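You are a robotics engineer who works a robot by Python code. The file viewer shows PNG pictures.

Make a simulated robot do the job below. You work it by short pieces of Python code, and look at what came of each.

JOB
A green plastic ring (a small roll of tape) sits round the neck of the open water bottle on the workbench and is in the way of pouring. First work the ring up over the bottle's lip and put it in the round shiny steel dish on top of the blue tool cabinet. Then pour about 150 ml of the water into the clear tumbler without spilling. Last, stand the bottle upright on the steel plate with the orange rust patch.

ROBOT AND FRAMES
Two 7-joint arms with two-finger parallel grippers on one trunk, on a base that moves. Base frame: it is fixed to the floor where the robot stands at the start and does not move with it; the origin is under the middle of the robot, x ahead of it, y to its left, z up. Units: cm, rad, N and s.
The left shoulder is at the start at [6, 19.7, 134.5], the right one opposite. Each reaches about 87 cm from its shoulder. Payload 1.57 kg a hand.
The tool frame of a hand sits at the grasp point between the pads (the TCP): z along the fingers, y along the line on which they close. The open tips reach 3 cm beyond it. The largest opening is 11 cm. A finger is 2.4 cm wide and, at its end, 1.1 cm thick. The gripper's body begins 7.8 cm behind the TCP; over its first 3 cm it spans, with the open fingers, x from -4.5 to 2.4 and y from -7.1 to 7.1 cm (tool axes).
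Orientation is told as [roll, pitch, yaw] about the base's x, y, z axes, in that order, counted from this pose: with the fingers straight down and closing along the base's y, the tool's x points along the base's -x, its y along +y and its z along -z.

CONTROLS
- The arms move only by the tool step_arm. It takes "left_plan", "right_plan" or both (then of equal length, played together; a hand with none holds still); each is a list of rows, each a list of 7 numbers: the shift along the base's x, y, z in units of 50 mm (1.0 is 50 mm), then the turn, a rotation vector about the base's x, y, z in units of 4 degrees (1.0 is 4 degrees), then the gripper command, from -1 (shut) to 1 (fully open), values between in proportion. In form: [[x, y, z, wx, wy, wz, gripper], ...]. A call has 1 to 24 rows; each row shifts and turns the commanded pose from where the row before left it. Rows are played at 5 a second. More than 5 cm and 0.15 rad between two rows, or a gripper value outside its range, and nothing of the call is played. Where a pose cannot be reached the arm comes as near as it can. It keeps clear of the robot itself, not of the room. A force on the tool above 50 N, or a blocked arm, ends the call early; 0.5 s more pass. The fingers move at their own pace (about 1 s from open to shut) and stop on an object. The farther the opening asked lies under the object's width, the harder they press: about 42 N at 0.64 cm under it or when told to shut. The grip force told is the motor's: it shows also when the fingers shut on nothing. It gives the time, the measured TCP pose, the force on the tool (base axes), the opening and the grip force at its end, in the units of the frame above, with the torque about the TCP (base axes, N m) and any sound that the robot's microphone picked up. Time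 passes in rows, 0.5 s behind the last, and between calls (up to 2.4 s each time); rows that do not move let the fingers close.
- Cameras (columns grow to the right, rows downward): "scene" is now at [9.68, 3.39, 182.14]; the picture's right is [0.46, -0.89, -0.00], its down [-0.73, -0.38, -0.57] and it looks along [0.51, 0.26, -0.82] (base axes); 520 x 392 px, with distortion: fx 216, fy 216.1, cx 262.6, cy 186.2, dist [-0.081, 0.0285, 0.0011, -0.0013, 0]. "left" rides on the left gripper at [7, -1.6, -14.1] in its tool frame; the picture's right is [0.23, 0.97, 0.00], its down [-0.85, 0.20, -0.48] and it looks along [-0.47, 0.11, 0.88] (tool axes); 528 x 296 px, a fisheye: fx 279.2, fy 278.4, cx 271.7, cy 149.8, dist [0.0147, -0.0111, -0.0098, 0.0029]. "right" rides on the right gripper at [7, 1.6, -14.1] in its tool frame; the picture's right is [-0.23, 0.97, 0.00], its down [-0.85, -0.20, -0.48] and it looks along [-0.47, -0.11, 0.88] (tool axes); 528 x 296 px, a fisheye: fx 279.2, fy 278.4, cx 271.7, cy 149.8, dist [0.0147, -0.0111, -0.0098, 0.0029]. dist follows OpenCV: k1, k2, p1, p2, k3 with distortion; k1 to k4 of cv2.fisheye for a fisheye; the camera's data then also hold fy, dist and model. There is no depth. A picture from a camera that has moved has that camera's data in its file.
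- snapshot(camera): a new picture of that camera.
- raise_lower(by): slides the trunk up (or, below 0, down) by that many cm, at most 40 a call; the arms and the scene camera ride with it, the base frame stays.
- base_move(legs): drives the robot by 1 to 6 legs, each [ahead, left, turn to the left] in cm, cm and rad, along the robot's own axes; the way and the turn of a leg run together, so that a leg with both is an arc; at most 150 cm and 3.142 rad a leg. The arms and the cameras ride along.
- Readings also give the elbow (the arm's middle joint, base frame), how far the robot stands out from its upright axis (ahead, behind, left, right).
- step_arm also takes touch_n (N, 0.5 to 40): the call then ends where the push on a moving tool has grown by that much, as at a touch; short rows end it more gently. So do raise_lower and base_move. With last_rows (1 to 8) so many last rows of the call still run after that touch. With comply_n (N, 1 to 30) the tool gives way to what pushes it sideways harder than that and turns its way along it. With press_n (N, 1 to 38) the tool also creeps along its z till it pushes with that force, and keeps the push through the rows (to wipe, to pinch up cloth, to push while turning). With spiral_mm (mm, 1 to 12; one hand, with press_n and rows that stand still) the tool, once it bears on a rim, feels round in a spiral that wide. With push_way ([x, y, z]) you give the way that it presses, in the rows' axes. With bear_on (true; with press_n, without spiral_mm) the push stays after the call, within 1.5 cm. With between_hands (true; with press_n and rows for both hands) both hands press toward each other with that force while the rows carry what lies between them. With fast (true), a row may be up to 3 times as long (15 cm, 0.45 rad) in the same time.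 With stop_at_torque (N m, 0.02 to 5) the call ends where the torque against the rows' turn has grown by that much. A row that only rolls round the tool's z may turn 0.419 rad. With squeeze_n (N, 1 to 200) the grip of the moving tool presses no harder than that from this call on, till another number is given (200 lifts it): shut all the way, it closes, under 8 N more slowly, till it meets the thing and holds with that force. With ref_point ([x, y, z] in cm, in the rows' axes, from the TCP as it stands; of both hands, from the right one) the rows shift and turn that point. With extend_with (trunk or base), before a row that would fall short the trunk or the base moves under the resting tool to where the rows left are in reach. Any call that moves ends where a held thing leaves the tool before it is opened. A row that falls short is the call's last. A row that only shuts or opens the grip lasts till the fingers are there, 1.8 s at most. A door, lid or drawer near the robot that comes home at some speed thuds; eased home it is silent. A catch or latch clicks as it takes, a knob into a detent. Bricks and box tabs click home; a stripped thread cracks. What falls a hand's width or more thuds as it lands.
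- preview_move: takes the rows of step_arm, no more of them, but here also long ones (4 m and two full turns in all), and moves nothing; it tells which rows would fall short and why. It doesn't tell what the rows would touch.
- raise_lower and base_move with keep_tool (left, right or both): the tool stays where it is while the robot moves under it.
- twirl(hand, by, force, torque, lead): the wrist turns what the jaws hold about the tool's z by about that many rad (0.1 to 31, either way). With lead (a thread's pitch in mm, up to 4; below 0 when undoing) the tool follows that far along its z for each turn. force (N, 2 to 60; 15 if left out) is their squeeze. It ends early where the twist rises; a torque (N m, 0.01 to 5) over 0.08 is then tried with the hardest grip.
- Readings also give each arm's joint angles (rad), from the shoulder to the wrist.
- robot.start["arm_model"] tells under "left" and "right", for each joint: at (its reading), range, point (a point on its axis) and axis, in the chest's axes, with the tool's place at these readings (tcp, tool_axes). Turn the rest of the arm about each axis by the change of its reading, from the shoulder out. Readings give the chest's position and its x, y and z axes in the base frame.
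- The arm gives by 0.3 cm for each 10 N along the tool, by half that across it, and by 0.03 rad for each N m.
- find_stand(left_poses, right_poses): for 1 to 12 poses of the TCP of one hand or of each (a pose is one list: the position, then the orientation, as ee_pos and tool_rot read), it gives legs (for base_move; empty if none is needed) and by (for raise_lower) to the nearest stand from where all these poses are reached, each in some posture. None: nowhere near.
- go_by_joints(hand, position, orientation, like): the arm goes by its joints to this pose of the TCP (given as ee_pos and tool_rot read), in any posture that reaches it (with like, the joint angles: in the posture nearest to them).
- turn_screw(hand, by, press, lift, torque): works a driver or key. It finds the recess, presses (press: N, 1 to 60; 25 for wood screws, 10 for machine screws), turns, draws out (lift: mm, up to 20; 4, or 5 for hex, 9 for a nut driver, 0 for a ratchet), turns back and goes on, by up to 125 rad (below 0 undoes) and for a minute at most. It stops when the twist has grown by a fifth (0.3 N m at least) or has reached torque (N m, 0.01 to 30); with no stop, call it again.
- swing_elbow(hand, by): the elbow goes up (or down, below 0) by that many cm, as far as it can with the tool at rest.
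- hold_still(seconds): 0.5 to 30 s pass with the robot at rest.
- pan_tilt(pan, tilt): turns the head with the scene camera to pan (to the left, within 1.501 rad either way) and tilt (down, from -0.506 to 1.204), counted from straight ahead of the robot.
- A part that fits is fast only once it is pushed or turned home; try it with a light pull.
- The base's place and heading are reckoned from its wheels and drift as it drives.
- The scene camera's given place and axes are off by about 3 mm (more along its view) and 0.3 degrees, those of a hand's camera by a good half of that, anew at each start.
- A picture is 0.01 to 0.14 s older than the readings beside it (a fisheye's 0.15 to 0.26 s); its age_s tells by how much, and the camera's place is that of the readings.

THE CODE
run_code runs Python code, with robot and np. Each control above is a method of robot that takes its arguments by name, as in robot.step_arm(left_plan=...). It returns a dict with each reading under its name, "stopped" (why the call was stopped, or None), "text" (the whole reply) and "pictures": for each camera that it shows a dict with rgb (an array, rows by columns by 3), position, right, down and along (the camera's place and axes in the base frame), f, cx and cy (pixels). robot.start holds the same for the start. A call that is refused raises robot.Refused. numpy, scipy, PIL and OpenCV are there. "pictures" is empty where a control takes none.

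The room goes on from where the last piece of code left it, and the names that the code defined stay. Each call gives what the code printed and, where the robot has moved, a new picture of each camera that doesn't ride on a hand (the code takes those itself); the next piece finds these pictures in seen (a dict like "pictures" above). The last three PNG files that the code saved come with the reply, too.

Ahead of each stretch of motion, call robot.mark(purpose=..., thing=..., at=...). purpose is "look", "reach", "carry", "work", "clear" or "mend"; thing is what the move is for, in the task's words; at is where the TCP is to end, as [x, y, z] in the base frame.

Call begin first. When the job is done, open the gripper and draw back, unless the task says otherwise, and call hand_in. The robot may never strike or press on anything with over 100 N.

Request:
begin()

```text
The code runs in /workdir/runs/start0.
t: 0.0
left_ee_pos: [43.73, 22.93, 129.51]
left_tool_rot: [0.001, 0.003, -0.001]
left_contact_force: [-0.3, 0.3, 0.0]
left_moment: [-0.04, 0.0, 0.0]
left_gripper_width: 10.99
left_finger_force: 0.1
left_joint angles: [0.077, 0.159, -0.009, 1.873, 0.002, 1.11, -0.086]
left_elbow: [14.28, 20.52, 164.55]
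right_ee_pos: [36.7, -10.2, 129.23]
right_tool_rot: [0.0, 0.001, -0.001]
right_contact_force: [-0.5, -0.2, -0.9]
right_moment: [-0.02, -0.03, -0.03]
right_gripper_width: 10.98
right_finger_force: 0.1
right_joint angles: [-0.072, -0.01, 0.23, 2.087, 0.002, 1.063, 0.3]
right_elbow: [9.19, -18.71, 165.33]
trunk travel left (down, up): [-84.0, 15.0]
robot x, y, heading: [0.28, 0.15, 0.003]
stands out: [48.3, 29.0, 30.1, 26.8]
chest position: [0.16, 0.04, 134.27]
chest axes: [[1.0, 0.0, -0.0016], [0.0, 1.0, -0.0004], [0.0016, 0.0004, 1.0]]
head pan, tilt: [0.48, 0.962]
at 0 s; pictures: scene
```

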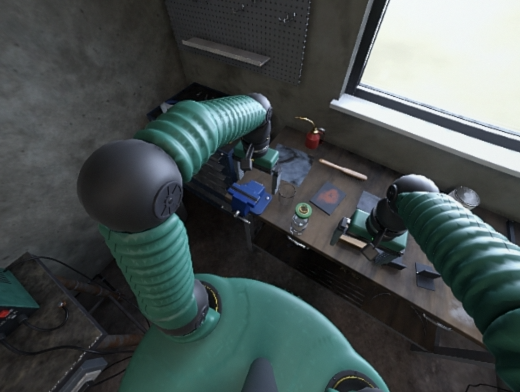

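```python
import numpy as np, cv2, json
from PIL import Image
print(robot.start.keys())
print(robot.start['arm_model'])
def save(p,name,s=2,crop=None):
    im=p['rgb']
    if crop is not None:
        x0,y0,x1,y1=crop; im=im[y0:y1,x0:x1]
    Image.fromarray(np.asarray(im).astype(np.uint8)).resize((int(im.shape[1]*s),int(im.shape[0]*s)),Image.BICUBIC).save(name)
S0=robot.snapshot(camera='scene')['pictures']['scene']
L0=robot.snapshot(camera='left')['pictures']['left']
R0=robot.snapshot(camera='right')['pictures']['right']
print({k:v for k,v in S0.items() if k!='rgb'})
print({k:v for k,v in L0.items() if k!='rgb'})
save(S0,'s.png',3);save(L0,'l.png');save(R0,'r.png')
```

```text
dict_keys(['stopped', 'text', 't', 'left_ee_pos', 'left_tool_rot', 'left_contact_force', 'left_moment', 'left_gripper_width', 'left_finger_force', 'left_joint angles', 'left_elbow', 'right_ee_pos', 'right_tool_rot', 'right_contact_force', 'right_moment', 'right_gripper_width', 'right_finger_force', 'right_joint angles', 'right_elbow', 'trunk travel left (down, up)', 'robot x, y, heading', 'stands out', 'chest position', 'chest axes', 'head pan, tilt', 'pictures', 'arm_model'])
{'left': {'at': [0.07679, 0.15813, -0.00855, 1.87291, 0.00157, 1.1102, -0.08587], 'range': [[-2.25147, 2.25147], [-0.31416, 2.70526], [-2.56563, 2.56563], [0.03491, 2.56563], [-2.86234, 2.86234], [-2.00713, 2.00713], [-3.00197, 3.00197]], 'point': [[5.8, 19.67, -9.89], [5.79, 19.67, 0.11], [7.24, 19.78, 9.32], [14.11, 20.33, 30.24], [24.52, 21.22, 29.04], [43.31, 22.84, 19.73], [43.33, 22.85, 12.73]], 'axis': [[-0.0016, -0.0004, 1.0], [-0.0767, 0.9971, 0.0003], [-0.1554, -0.0117, -0.9878], [-0.0851, 0.9964, 0.0016], [-0.8934, -0.077, 0.4426], [-0.0858, 0.9963, 0.0002], [-0.002, -0.0004, 1.0]], 'slides': [False, False, False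, False, False, False, False], 'tcp': [43.36, 22.85, -4.57], 'tool_axes': [[-1.0, 0.0, -0.002], [0.0, 1.0, 0.0004], [0.002, 0.0004, -1.0]]}, 'right': {'at': [-0.07069, -0.01082, 0.23056, 2.08794, 0.00244, 1.0636, 0.30002], 'range': [[-2.25147, 2.25147], [-0.31416, 2.70526], [-2.56563, 2.56563], [0.03491, 2.56563], [-2.86234, 2.86234], [-2.00713, 2.00713], [-3.00197, 3.00197]], 'point': [[5.8, -19.77, -9.9], [5.79, -19.77, 0.1], [5.67, -19.78, 9.42], [8.79, -18.75, 31.2], [18.71, -15.68, 29.52], [36.3, -10.24, 19.34], [36.31, -10.23, 12.34]], 'axis': [[0.0016, 0.0004, -1.0], [-0.0707, 0.9975, 0.0003], [-0.0124, -0.0011, 0.9999], [-0.2968, 0.9549, -0.0026], [0.8362, 0.2585, -0.4837], [-0.2956, 0.9553, -0.0004], [0.0022, 0.0002, -1.0]], 'slides': [False, False, False, False, False, False, False], 'tcp': [36.35, -10.23, -4.96], 'tool_axes': [[-1.0, -0.0001, -0.0022], [-0.0001, 1.0, 0.0002], [0.0022, 0.0002, -1.0]]}}
{'position': array([  9.68,   3.39, 182.14]), 'right': array([ 4.611e-01, -8.873e-01, -4.000e-04]), 'down': array([-0.7284, -0.3783, -0.5713]), 'along': array([ 0.5068,  0.2637, -0.8207]), 'f': 216.0, 'cx': 262.6, 'cy': 186.2, 'fy': 216.1, 'dist': array([-0.081 ,  0.0285,  0.0011, -0.0013,  0.    ]), 'model': 'radial', 'age_s': 0.021}
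{'position': array([ 36.8 ,  21.26, 143.83]), 'right': array([-2.271e-01,  9.738e-01,  6.000e-04]), 'down': array([0.8562, 0.1994, 0.4767]), 'along': array([ 0.4641,  0.1087, -0.879 ]), 'f': 279.2, 'cx': 271.7, 'cy': 149.8, 'fy': 278.4, 'dist': array([ 0.0147, -0.0111, -0.0098,  0.0029]), 'model': 'fisheye', 'age_s': 0.225}
at 0 s; pictures: s.png, l.png, r.png
```

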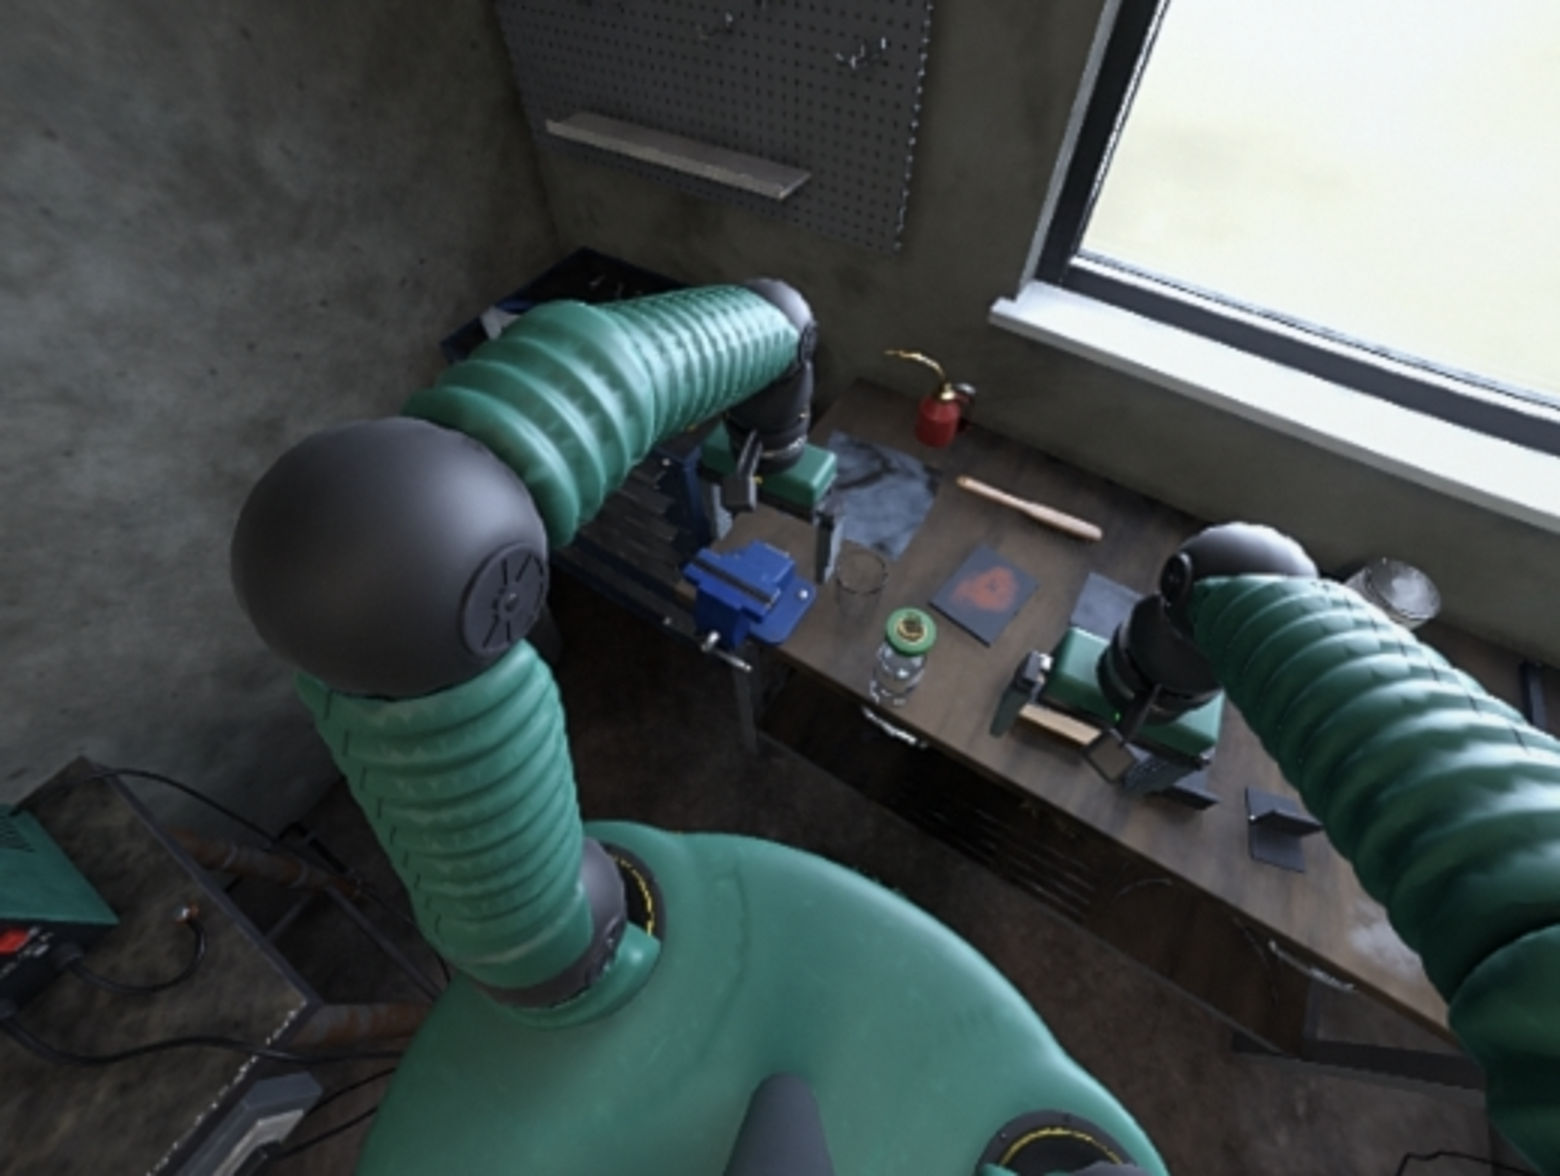

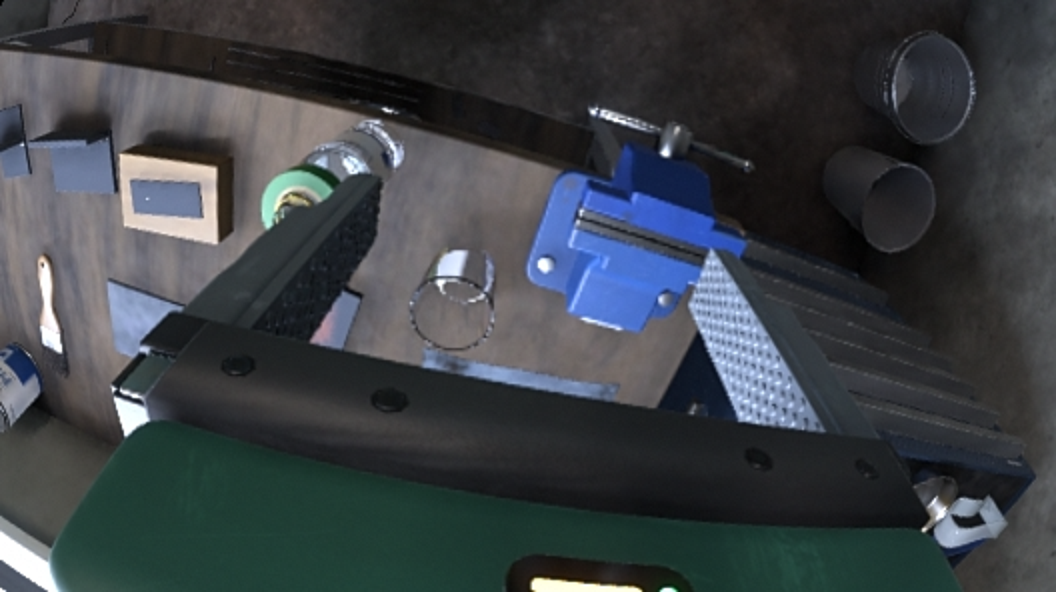

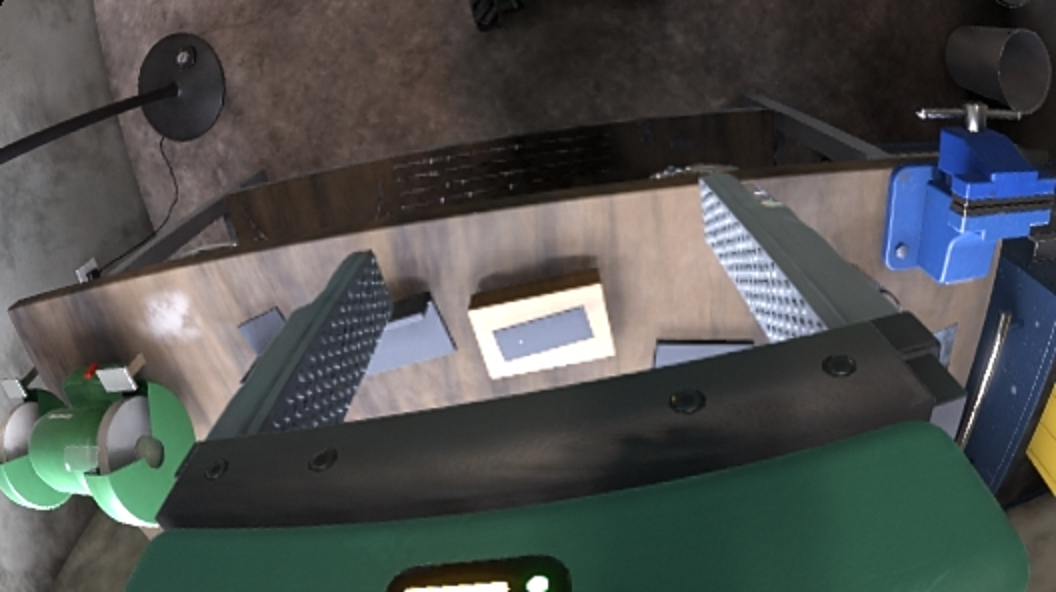

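```python
def K(p): return np.array([[p['f'],0,p['cx']],[0,p.get('fy',p['f']),p['cy']],[0,0,1.]])
def Rm(p): return np.stack([p['right'],p['down'],p['along']],1)
def ray(p,u,v):
    pt=np.array([[[u,v]]],float)
    if p['model']=='fisheye': n=cv2.fisheye.undistortPoints(pt,K(p),np.array(p['dist'],float))
    else: n=cv2.undistortPointsIter(pt,K(p),np.array(p['dist'],float),None,None,(3,100,1e-9))
    d=Rm(p)@np.array([n[0,0,0],n[0,0,1],1.]); return np.array(p['position'],float),d/np.linalg.norm(d)
def proj(p,X):
    X=np.atleast_2d(np.array(X,float)); c=(X-p['position'])@Rm(p)
    if p['model']=='fisheye':
        r=np.hypot(c[:,0],c[:,1]); th=np.arctan2(r,c[:,2]); k=p['dist']
        td=th*(1+k[0]*th**2+k[1]*th**4+k[2]*th**6+k[3]*th**8); s=td/np.maximum(r,1e-9)
        return np.stack([p['f']*c[:,0]*s+p['cx'],p['fy']*c[:,1]*s+p['cy']],1)
    return cv2.projectPoints(c.reshape(-1,1,3),np.zeros(3),np.zeros(3),K(p),np.array(p['dist'],float))[0].reshape(-1,2)
def onz(p,u,v,z):
    o,d=ray(p,u,v); return o+d*(z-o[2])/d[2]
def tri(*obs):
    A=np.zeros((3,3));b=np.zeros(3);rs=[]
    for p,u,v in obs:
        o,d=ray(p,u,v); M=np.eye(3)-np.outer(d,d);A+=M;b+=M@o;rs.append((o,M))
    X=np.linalg.solve(A,b); return X.round(2),[round(float(np.linalg.norm(M@(X-o))),2) for o,M in rs]
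from PIL import ImageDraw
def zoom(p,name,crop,s=8,gain=1.0,gamma=1.0,pts=None,grid=10,lines=None):
    x0,y0,x1,y1=crop
    im=np.asarray(p['rgb']).astype(float)[y0:y1,x0:x1]
    im=np.clip(255*(im/255*gain)**gamma,0,255).astype(np.uint8)
    I=Image.fromarray(im).resize((int(im.shape[1]*s),int(im.shape[0]*s)),Image.BICUBIC); D=ImageDraw.Draw(I)
    f=lambda u,v:((u-x0+.5)*s,(v-y0+.5)*s)
    if grid:
        for u in range((x0//grid+1)*grid,x1,grid):
            X=f(u,0)[0]; D.line([X,0,X,8],fill='yellow'); D.text((X+2,8),str(u),fill='yellow')
        for v in range((y0//grid+1)*grid,y1,grid):
            Y=f(0,v)[1]; D.line([0,Y,8,Y],fill='yellow'); D.text((10,Y-4),str(v),fill='yellow')
    if pts is not None:
        for u,v in proj(p,pts):
            X,Y=f(u,v); D.ellipse([X-1.2,Y-1.2,X+1.2,Y+1.2],fill='red')
    I.save(name)
np.set_printoptions(precision=3,suppress=True,linewidth=150)
zoom(S0,'a.png',(265,170,355,250),12,gamma=.8)
zoom(L0,'b.png',(115,45,265,185),7,gamma=.8)
zoom(L0,'c.png',(420,200,528,296),9,gamma=.6)
```

```text
at 0 s; pictures: a.png, b.png, c.png
```

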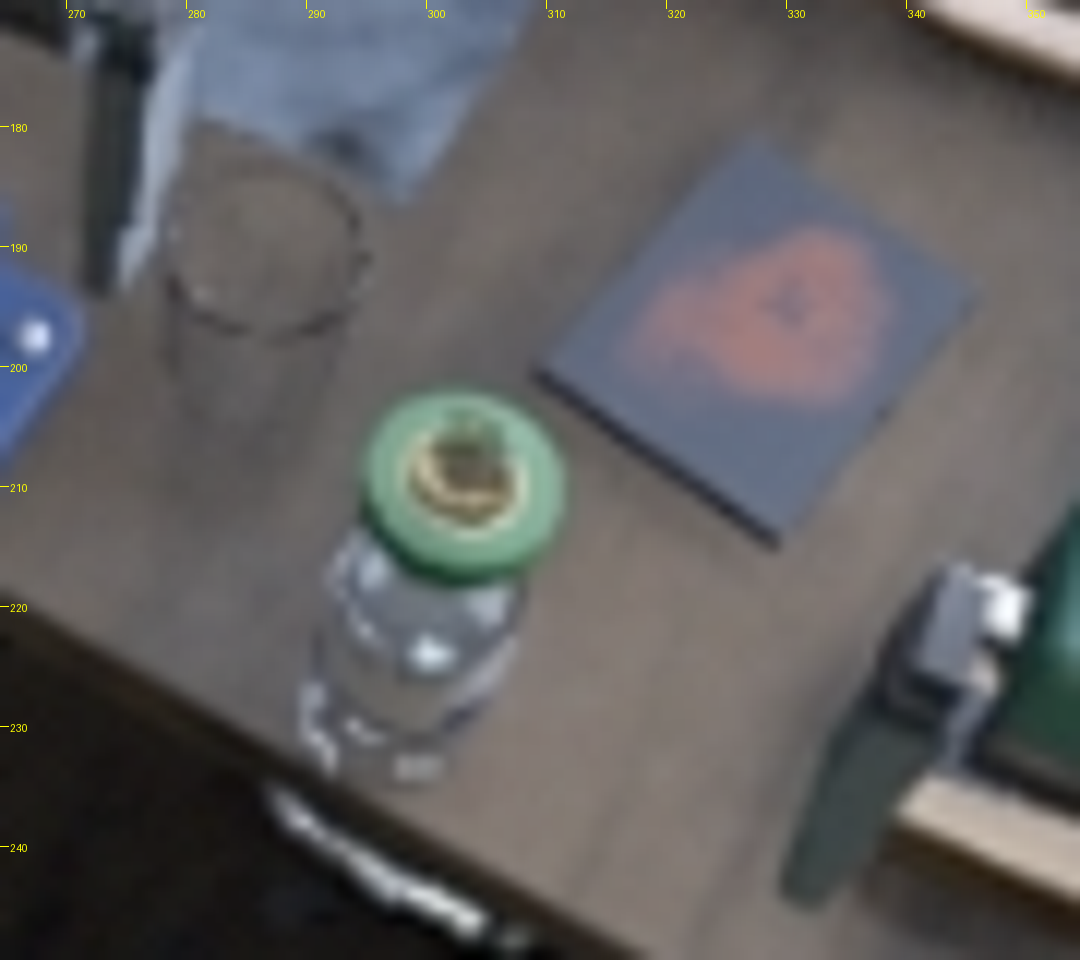

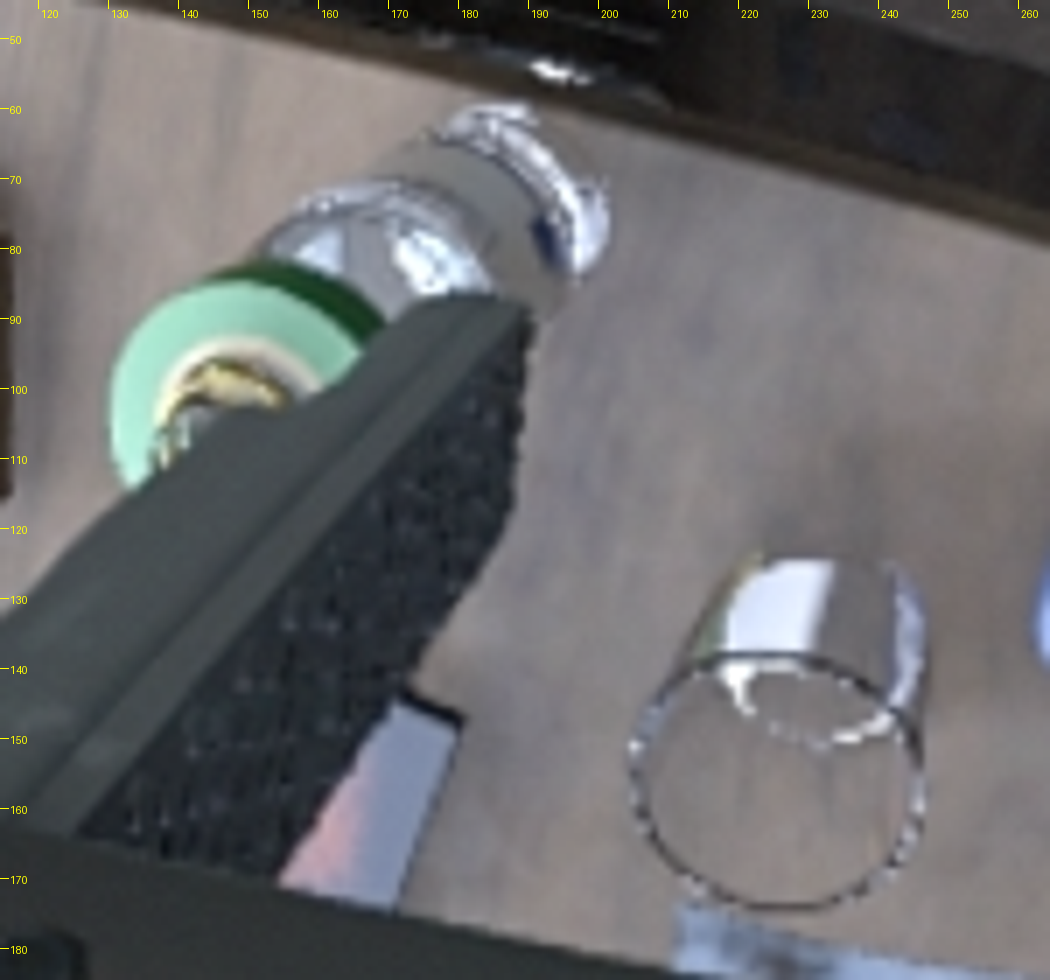

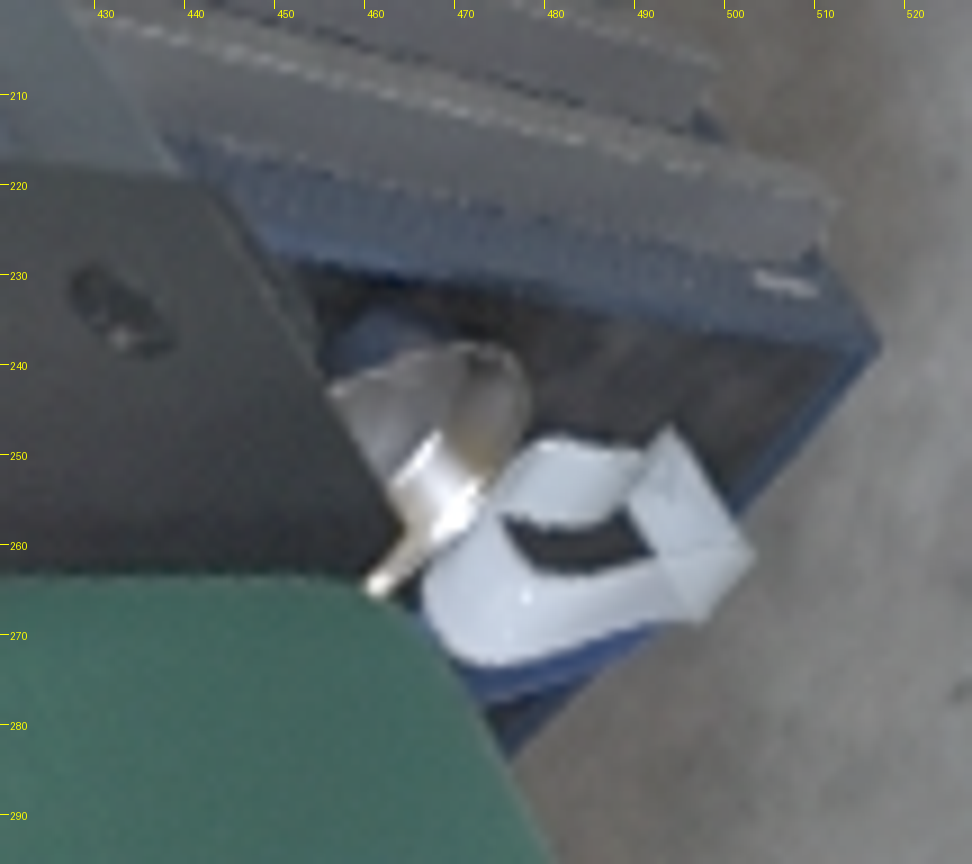

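```python
print('plate corner',tri((S0,309.3,200),(L0,180.3,148.3)))
print('tumbler rim',tri((S0,286.7,190.5),(L0,225.6,156)))
print('ring',tri((S0,303.3,209.3),(L0,148.5,103)))
print('vise bolt',tri((S0,267.5,197.5),(L0,272.5,132),(R0,450.5,125.5)))
print('rag corner',tri((S0,297.7,186.5),(L0,211.3,173.3)))
print('block',tri((L0,60,76),(R0,234,155)),tri((L0,109,121),(R0,307,177)))
zoom(R0,'a.png',(320,60,460,190),7,gamma=.8)
zoom(S0,'b.png',(130,60,280,220),6,gamma=.55)
```

```text
plate corner (array([68.13,  8.28, 92.51]), [0.1, 0.1])
tumbler rim (array([ 62.89,  18.79, 100.55]), [0.1, 0.1])
ring (array([ 51.16,   7.88, 110.94]), [0.15, 0.15])
vise bolt (array([60.39, 27.03, 91.59]), [0.3, 0.14, 0.16])
rag corner (array([71.53, 16.04, 94.48]), [0.11, 0.11])
block (array([ 55.79, -22.76,  93.19]), [0.14, 0.14]) (array([64.58, -8.85, 93.19]), [0.03, 0.03])
at 0 s; pictures: a.png, b.png
```

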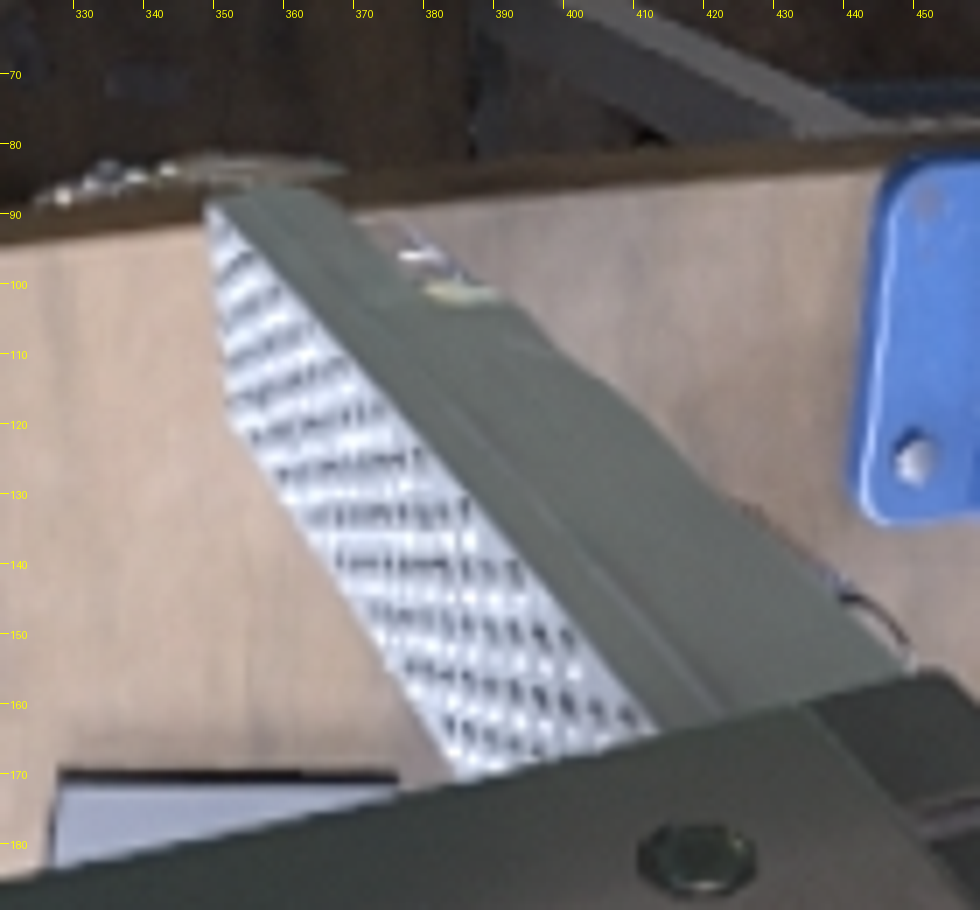

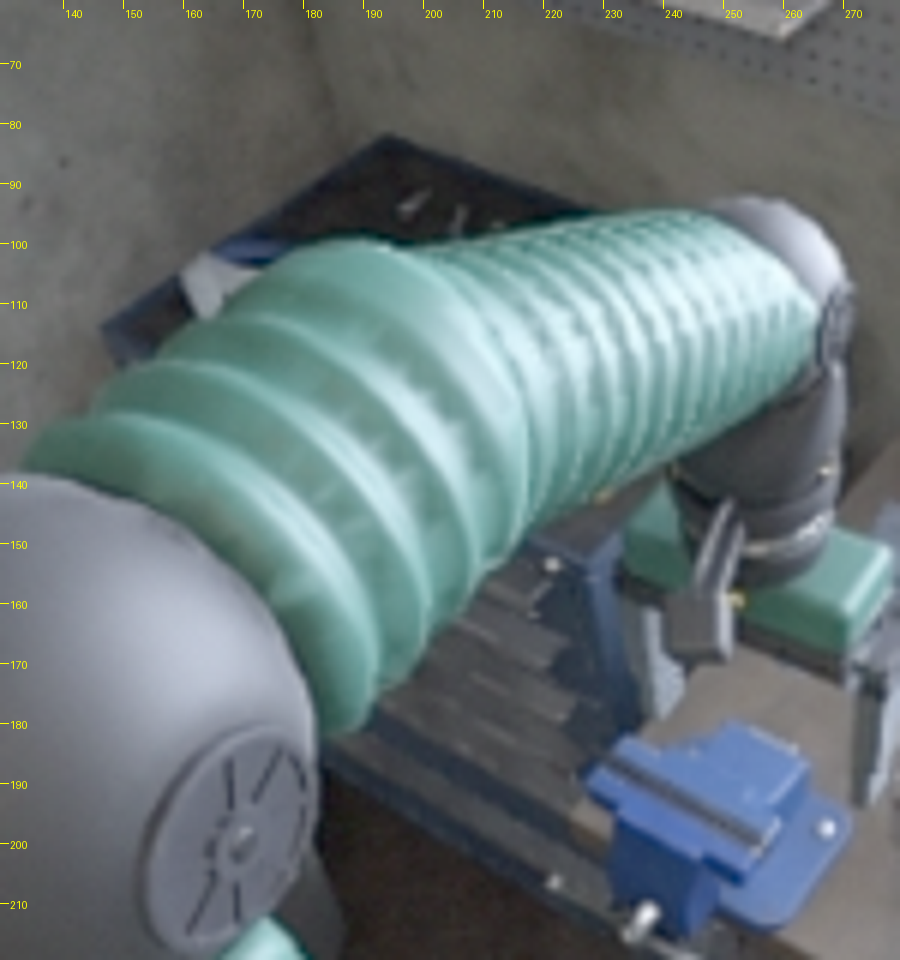

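```python
c,_=tri((S0,146,114),(L0,517.5,238));print('cab FL',c,_)
for uv in [(229,152),(194,81.5),(166,108)]: print(onz(S0,*uv,c[2]))
print('dish?',onz(L0,465,250,c[2]),onz(L0,457,243,c[2]),onz(L0,462,265,c[2]))
def topview(p,z,xr,yr,name,s=10,gamma=.7,pts=None):
    xs=np.arange(xr[1],xr[0],-1/s);ys=np.arange(yr[1],yr[0],-1/s)
    X,Y=np.meshgrid(xs,ys,indexing='ij');P=np.stack([X,Y,np.full_like(X,z)],-1).reshape(-1,3)
    uv=proj(p,P).reshape(*X.shape,2).astype(np.float32)
    im=cv2.remap(np.asarray(p['rgb']).astype(np.uint8),uv[...,0],uv[...,1],cv2.INTER_CUBIC)
    im=(255*(im/255)**gamma).astype(np.uint8)
    I=Image.fromarray(im);D=ImageDraw.Draw(I);st=10 if xr[1]-xr[0]>40 else (5 if xr[1]-xr[0]>15 else 1)
    for x in range(int(xr[0])//st*st+st,int(xr[1]),st):
        v=(xr[1]-x)*s;D.line([0,v,10,v],fill='yellow');D.text((12,v-5),str(x),fill='yellow')
        for y in range(int(yr[0])//st*st+st,int(yr[1]),st):
            u=(yr[1]-y)*s;D.ellipse([u-1,v-1,u+1,v+1],fill='yellow');D.text((u-5,2),str(y),fill='yellow')
    I.save(name)
topview(S0,90,(35,115),(-50,60),'a.png',9)
topview(L0,90,(35,115),(-50,60),'b.png',9)
topview(R0,90,(35,115),(-50,60),'c.png',9)
```

```text
cab FL [ 77.33 123.56  97.39] [0.41, 0.41]
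[73.615 57.077 97.39 ]
[123.31  120.411  97.39 ]
[ 88.538 116.287  97.39 ]
dish? [82.735 94.971 97.39 ] [79.78 88.39 97.39] [ 90.134 100.083  97.39 ]
at 0 s; pictures: a.png, b.png, c.png
```

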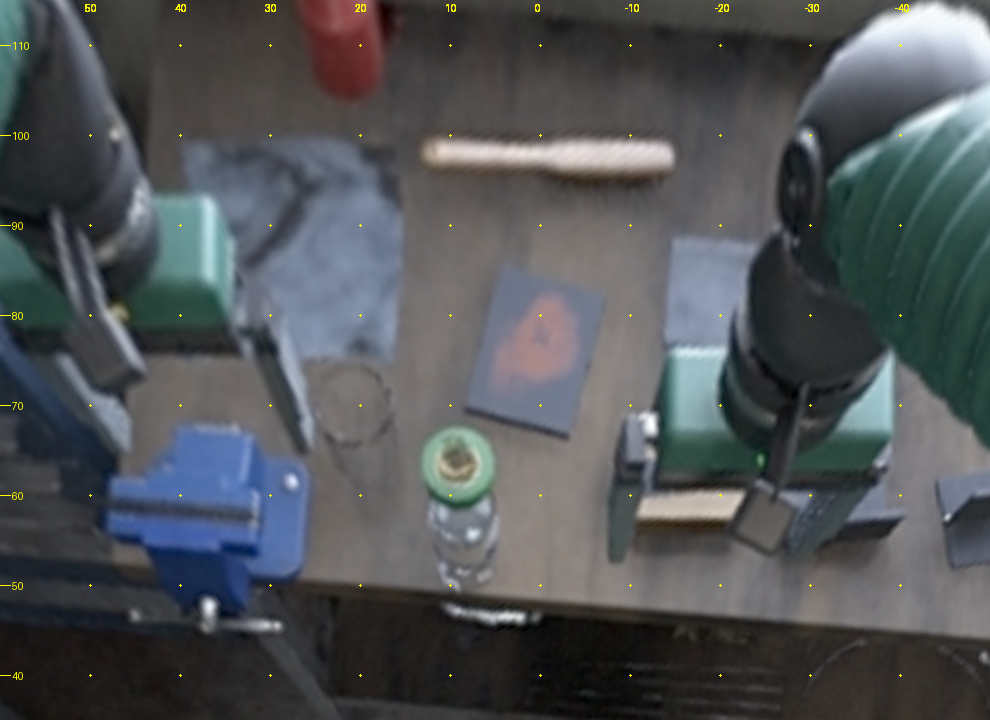

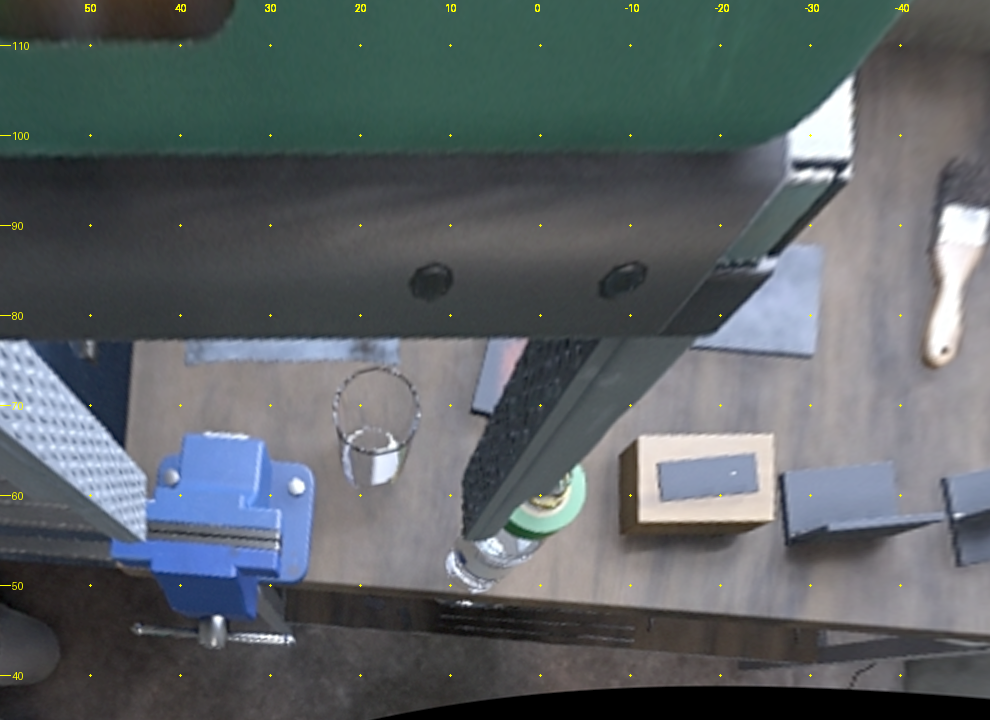

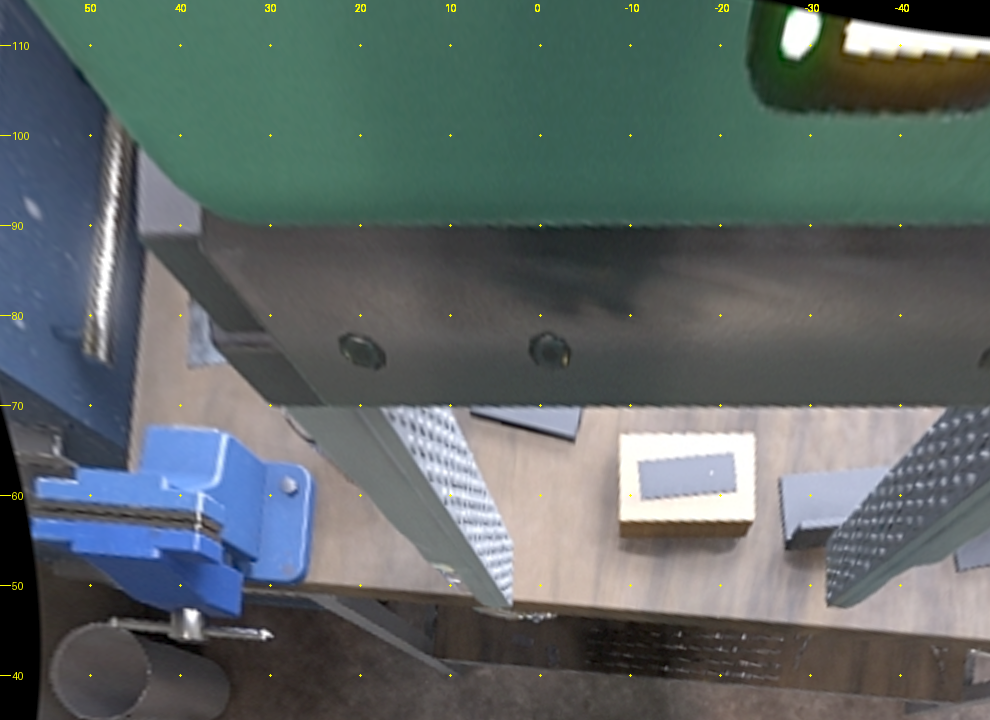

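```python
topview(S0,0,(-80,120),(-40,180),'a.png',4.5,gamma=.45)
topview(S0,82,(-60,100),(-20,150),'b.png',5.5,gamma=.5)
topview(L0,0,(-80,120),(-40,180),'c.png',4.5,gamma=.5)
```

```text
at 0 s; pictures: a.png, b.png, c.png
```

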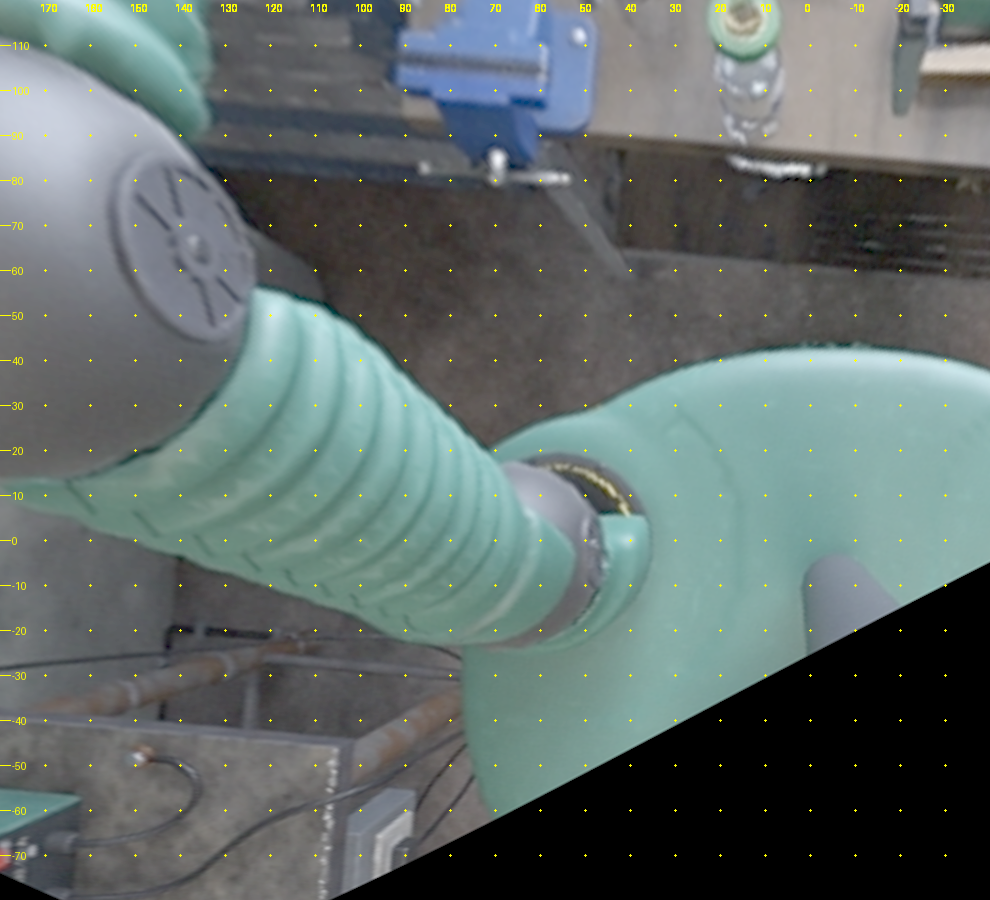

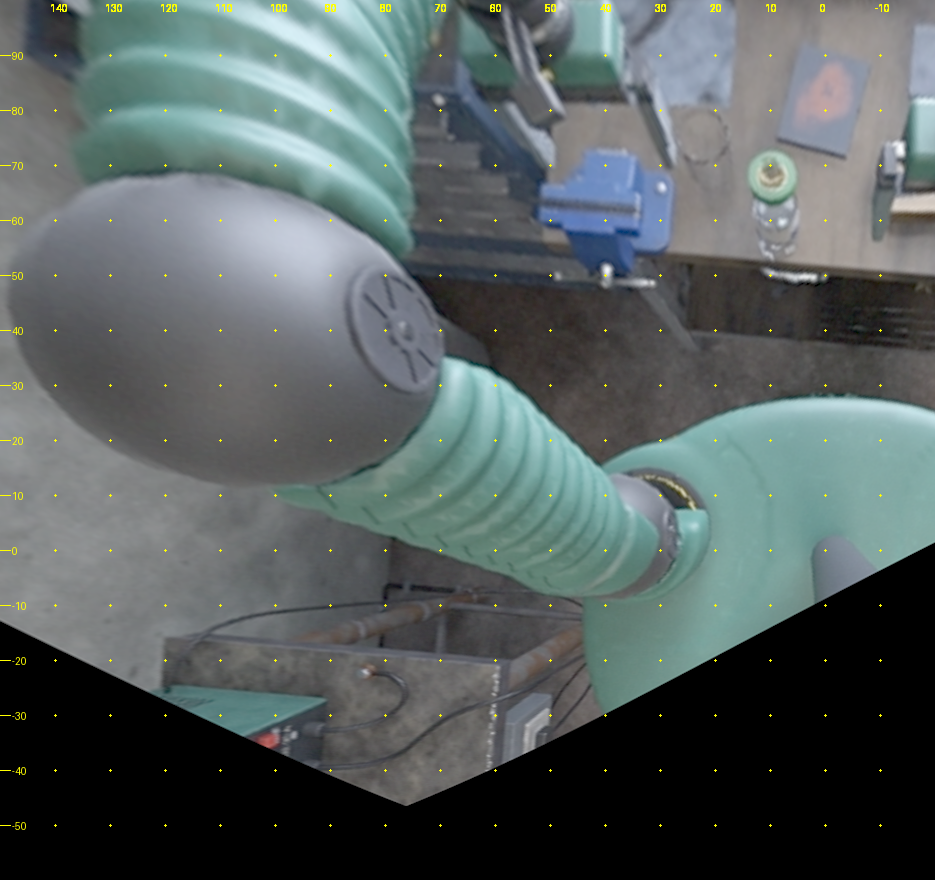

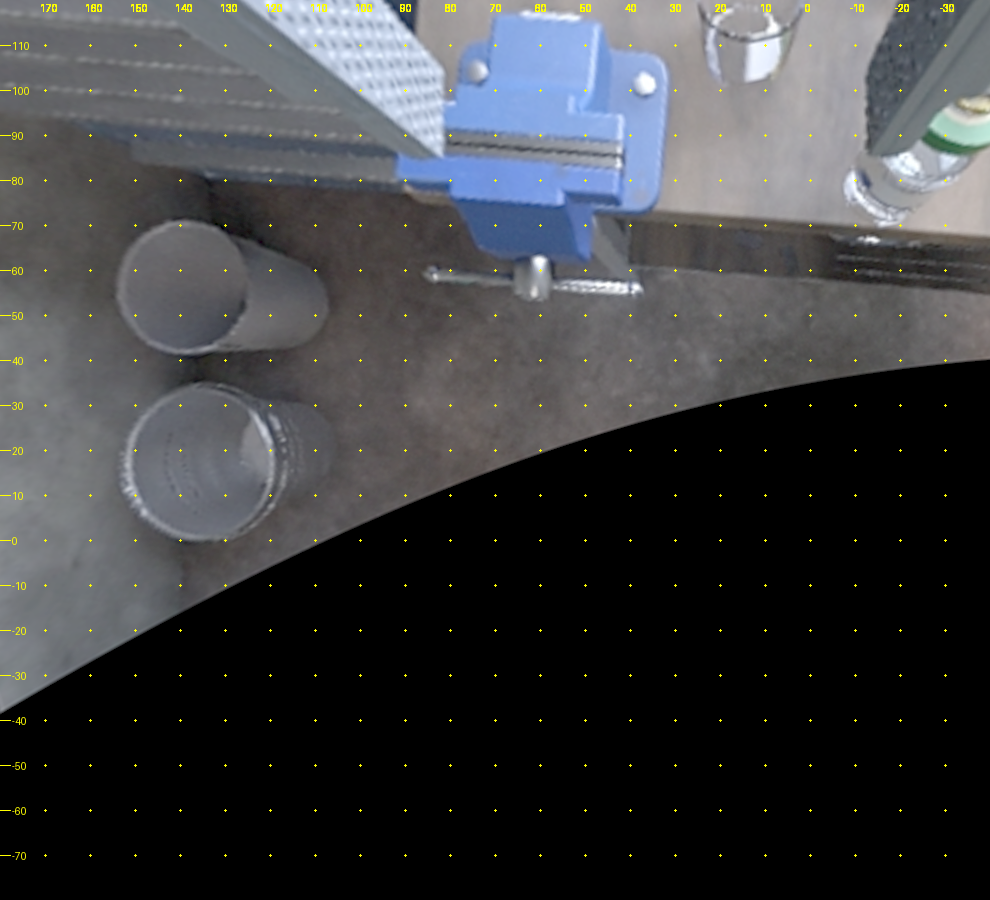

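```python
from scipy.spatial.transform import Rotation as Rot, Slerp
R00=np.diag([-1.,1,-1])
def rpy2R(r): return Rot.from_euler('xyz',r).as_matrix()@R00
def R2rpy(R): return Rot.from_matrix(R@R00.T).as_euler('xyz')
def ori(down_deg,yaw_deg): return rpy2R([0,-np.radians(90-down_deg),np.radians(yaw_deg)])
ST=dict(robot.start)
def upd(r,show=True):
    global ST
    ST={**ST,**{k:v for k,v in r.items() if k!='pictures'}}
    if show: print(r['text'])
    return r
def pose(h): return np.array(ST[h+'_ee_pos'],float),rpy2R(ST[h+'_tool_rot'])
def ease(n,k=.6):
    t=np.linspace(0,1,n+1); return (1-k)*t+k*(3*t**2-2*t**3)
def bez(P,t):
    P=[np.array(p,float) for p in P]
    while len(P)>1: P=[(1-t)*a+t*b for a,b in zip(P[:-1],P[1:])]
    return P[0]
def path(p0,R0_,p1,R1,n,via=(),k=.6):
    s=ease(n,k); sl=Slerp([0,1],Rot.from_matrix([R0_,R1]))
    return [(bez([p0,*via,p1],t),sl(min(t,1)).as_matrix()) for t in s]
def torows(ps,g):
    n=len(ps)-1; g=np.broadcast_to(g,(n,)); rows=[]
    for i in range(n):
        dp=(ps[i+1][0]-ps[i][0])/5; dr=np.degrees(Rot.from_matrix(ps[i+1][1]@ps[i][1].T).as_rotvec())/4
        rows.append([*map(float,dp),*map(float,dr),float(g[i])])
    return rows
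def plan(h,p1,R1,n,g,via=(),k=.6):
    p0,R0_=pose(h); return torows(path(p0,R0_,np.array(p1,float),R0_ if R1 is None else R1,n,via,k),g)
def chk(rows):
    a=np.array(rows); return len(rows),round(np.linalg.norm(a[:,:3],axis=1).max()*5,2),round(np.radians(np.linalg.norm(a[:,3:6],axis=1).max()*4),3)
def gw(w): return w/11*2-1
B=np.array([51.8,7.6,0])
RR=ori(20,50); RL=ori(60,-45)
pr=B+[0,0,104]-12*RR[:,2]; pl=B+[0,0,112]-11*RL[:,2]
print(pr,pl)
rp=plan('right',pr,RR,16,1); lp=plan('left',pl,RL,16,1)
print(chk(rp),chk(lp))
print(robot.preview_move(left_plan=lp,right_plan=rp)['text'])
print(robot.find_stand(left_poses=[[84,90,102,*R2rpy(ori(60,25))]],right_poses=[[62,4,108,*R2rpy(ori(20,10))],[76,.5,102,*R2rpy(ori(20,0))]])['text'])
```

```text
[ 44.552  -1.038 108.104] [ 47.911  11.489 121.526]
(16, np.float64(1.97), np.float64(0.119)) (16, np.float64(1.18), np.float64(0.076))
right hand would fall short: row 8, 9, 10, 11, 12, 13, 14, 15 (row 8: joint 4 at its end (1 is at the shoulder); short by 1.6 cm and 0.105 rad; another posture of the arm reaches the last pose; with extend_with the robot looks for a place from which the rows are in reach)
legs: [[22.5, 45.0, 0.0]]
by: 0.0
at 0 s; pictures: scene
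```

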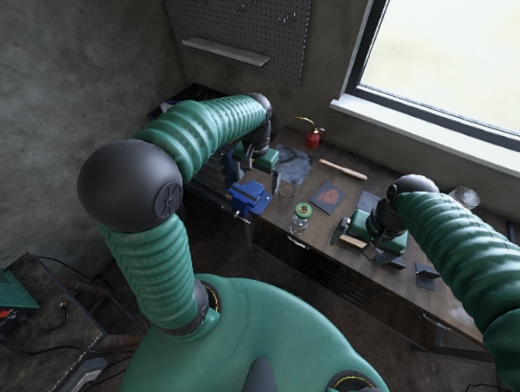

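```python
AM=robot.start['arm_model']
def fk(h,q,chest=None):
    m=AM[h];R=np.eye(3);t=np.zeros(3);pts=[]
    for i in range(7):
        p=np.array(m['point'][i]);a=np.array(m['axis'][i]);pts.append(R@p+t)
        Ri=Rot.from_rotvec(a/np.linalg.norm(a)*(q[i]-m['at'][i])).as_matrix()
        t=t+R@(p-Ri@p);R=R@Ri
    c=np.array(ST['chest position']) if chest is None else np.array(chest)
    return R@np.array(m['tcp'])+t+c,R@np.array(m['tool_axes']).T,np.array(pts)+c
for q4 in [0.035,.3,.6,1,1.5,2,2.3,2.565]:
    q=list(AM['right']['at']);q[3]=q4;_,_,P=fk('right',q);print(q4,np.linalg.norm(P[5]-P[1]))
def wd(h,ps,chest=None):
    c=np.array(ST['chest position']) if chest is None else np.array(chest)
    return np.array([np.linalg.norm(p-24.3*R[:,2]-c-np.array(AM[h]['point'][1])) for p,R in ps])
print(wd('right',path(*pose('right'),pr,RR,16)))
```

```text
0.035 62.11370352346606
0.3 62.363411035380636
0.6 61.327276658187
1 57.811836088187015
1.5 50.2017515017373
2 39.47039333524373
2.3 31.804039810131894
2.565 24.43204480240492
[37.483 36.586 35.321 33.731 31.878 29.853 27.785 25.848 24.249 23.206 22.875 23.287 24.322 25.755 27.325 28.787 29.936]
at 0 s; pictures: none, as the robot has not moved
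```

```python
def wpath(h,p1,R1,n,bulge=(0,0,0),k=.6,L=24.3):
    p0,R0_=pose(h);w0=p0-L*R0_[:,2];w1=np.array(p1)-L*R1[:,2]
    return [(w+L*R[:,2],R) for w,R in path(w0,R0_,w1,R1,n,[(w0+w1)/2+2*np.array(bulge)],k)]
RL=ori(55,-45); pl=B+[0,0,112]-11*RL[:,2]
ps=wpath('right',pr,RR,16,(2,0,0)); print(wd('right',ps)); print(np.array([p for p,R in ps]))
rp=torows(ps,1); lp=plan('left',pl,RL,16,1)
pv=robot.preview_move(left_plan=lp,right_plan=rp);print(pv)
if 'short' not in pv['text']:
    robot.mark(purpose='reach',thing='water bottle and the green ring',at=pr.tolist())
    r=upd(robot.step_arm(left_plan=lp,right_plan=rp))
    def snap(c): return robot.snapshot(camera=c)['pictures'][c]
    S1,L1,R1=snap('scene'),snap('left'),snap('right')
    save(S1,'s.png',3);save(L1,'l.png');save(R1,'r.png')
```

```text
[37.483 36.851 36.    34.99  33.885 32.752 31.658 30.669 29.842 29.221 28.834 28.682 28.741 28.965 29.288 29.637 29.936]
[[ 36.7   -10.2   129.23 ]
 [ 37.603 -10.045 128.071]
 [ 38.809  -9.796 126.526]
 [ 40.222  -9.438 124.714]
 [ 41.738  -8.958 122.751]
 [ 43.248  -8.355 120.744]
 [ 44.647  -7.64  118.783]
 [ 45.841  -6.833 116.938]
 [ 46.753  -5.969 115.255]
 [ 47.335  -5.085 113.759]
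 [ 47.567  -4.224 112.456]
 [ 47.466  -3.422 111.339]
 [ 47.082  -2.71  110.393]
 [ 46.493  -2.11  109.603]
 [ 45.8    -1.632 108.959]
 [ 45.115  -1.276 108.458]
 [ 44.552  -1.038 108.104]]
{'stopped': None, 'text': 'every row is in reach', 'every row is in reach': '', 'pictures': {}}
t: 4.3
left_ee_pos: [47.27, 12.06, 121.18]
left_tool_rot: [0.002, -0.611, -0.785]
left_contact_force: [-0.9, -0.5, 0.0]
left_moment: [-0.02, 0.0, 0.02]
left_gripper_width: 10.99
left_finger_force: 0.0
left_joint angles: [0.363, 0.229, 0.312, 2.292, 1.096, 0.429, -1.831]
left_elbow: [16.0, 22.18, 163.93]
right_ee_pos: [44.51, -0.95, 108.25]
right_tool_rot: [0.007, -1.221, 0.864]
right_contact_force: [-0.6, 0.3, 0.2]
right_moment: [0.01, -0.02, 0.0]
right_gripper_width: 10.98
right_finger_force: 0.0
right_joint angles: [0.894, 1.428, 0.777, 2.384, -0.747, -0.702, -1.0]
right_elbow: [27.48, -42.2, 136.22]
left joints allow a turn about the tool's z of: [3.316, -4.887]
right joints allow a turn about the tool's z of: [4.014, -2.967]
trunk travel left (down, up): [-84.0, 15.0]
robot x, y, heading: [0.28, 0.15, 0.003]
stands out: [54.0, 28.9, 28.3, 50.1]
chest position: [0.28, -0.06, 134.49]
chest axes: [[1.0, 0.0, -0.0019], [0.0, 1.0, 0.0004], [0.0019, -0.0004, 1.0]]
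head pan, tilt: [0.48, 0.962]
at 4 s; pictures: scene, s.png, l.png, r.png
```

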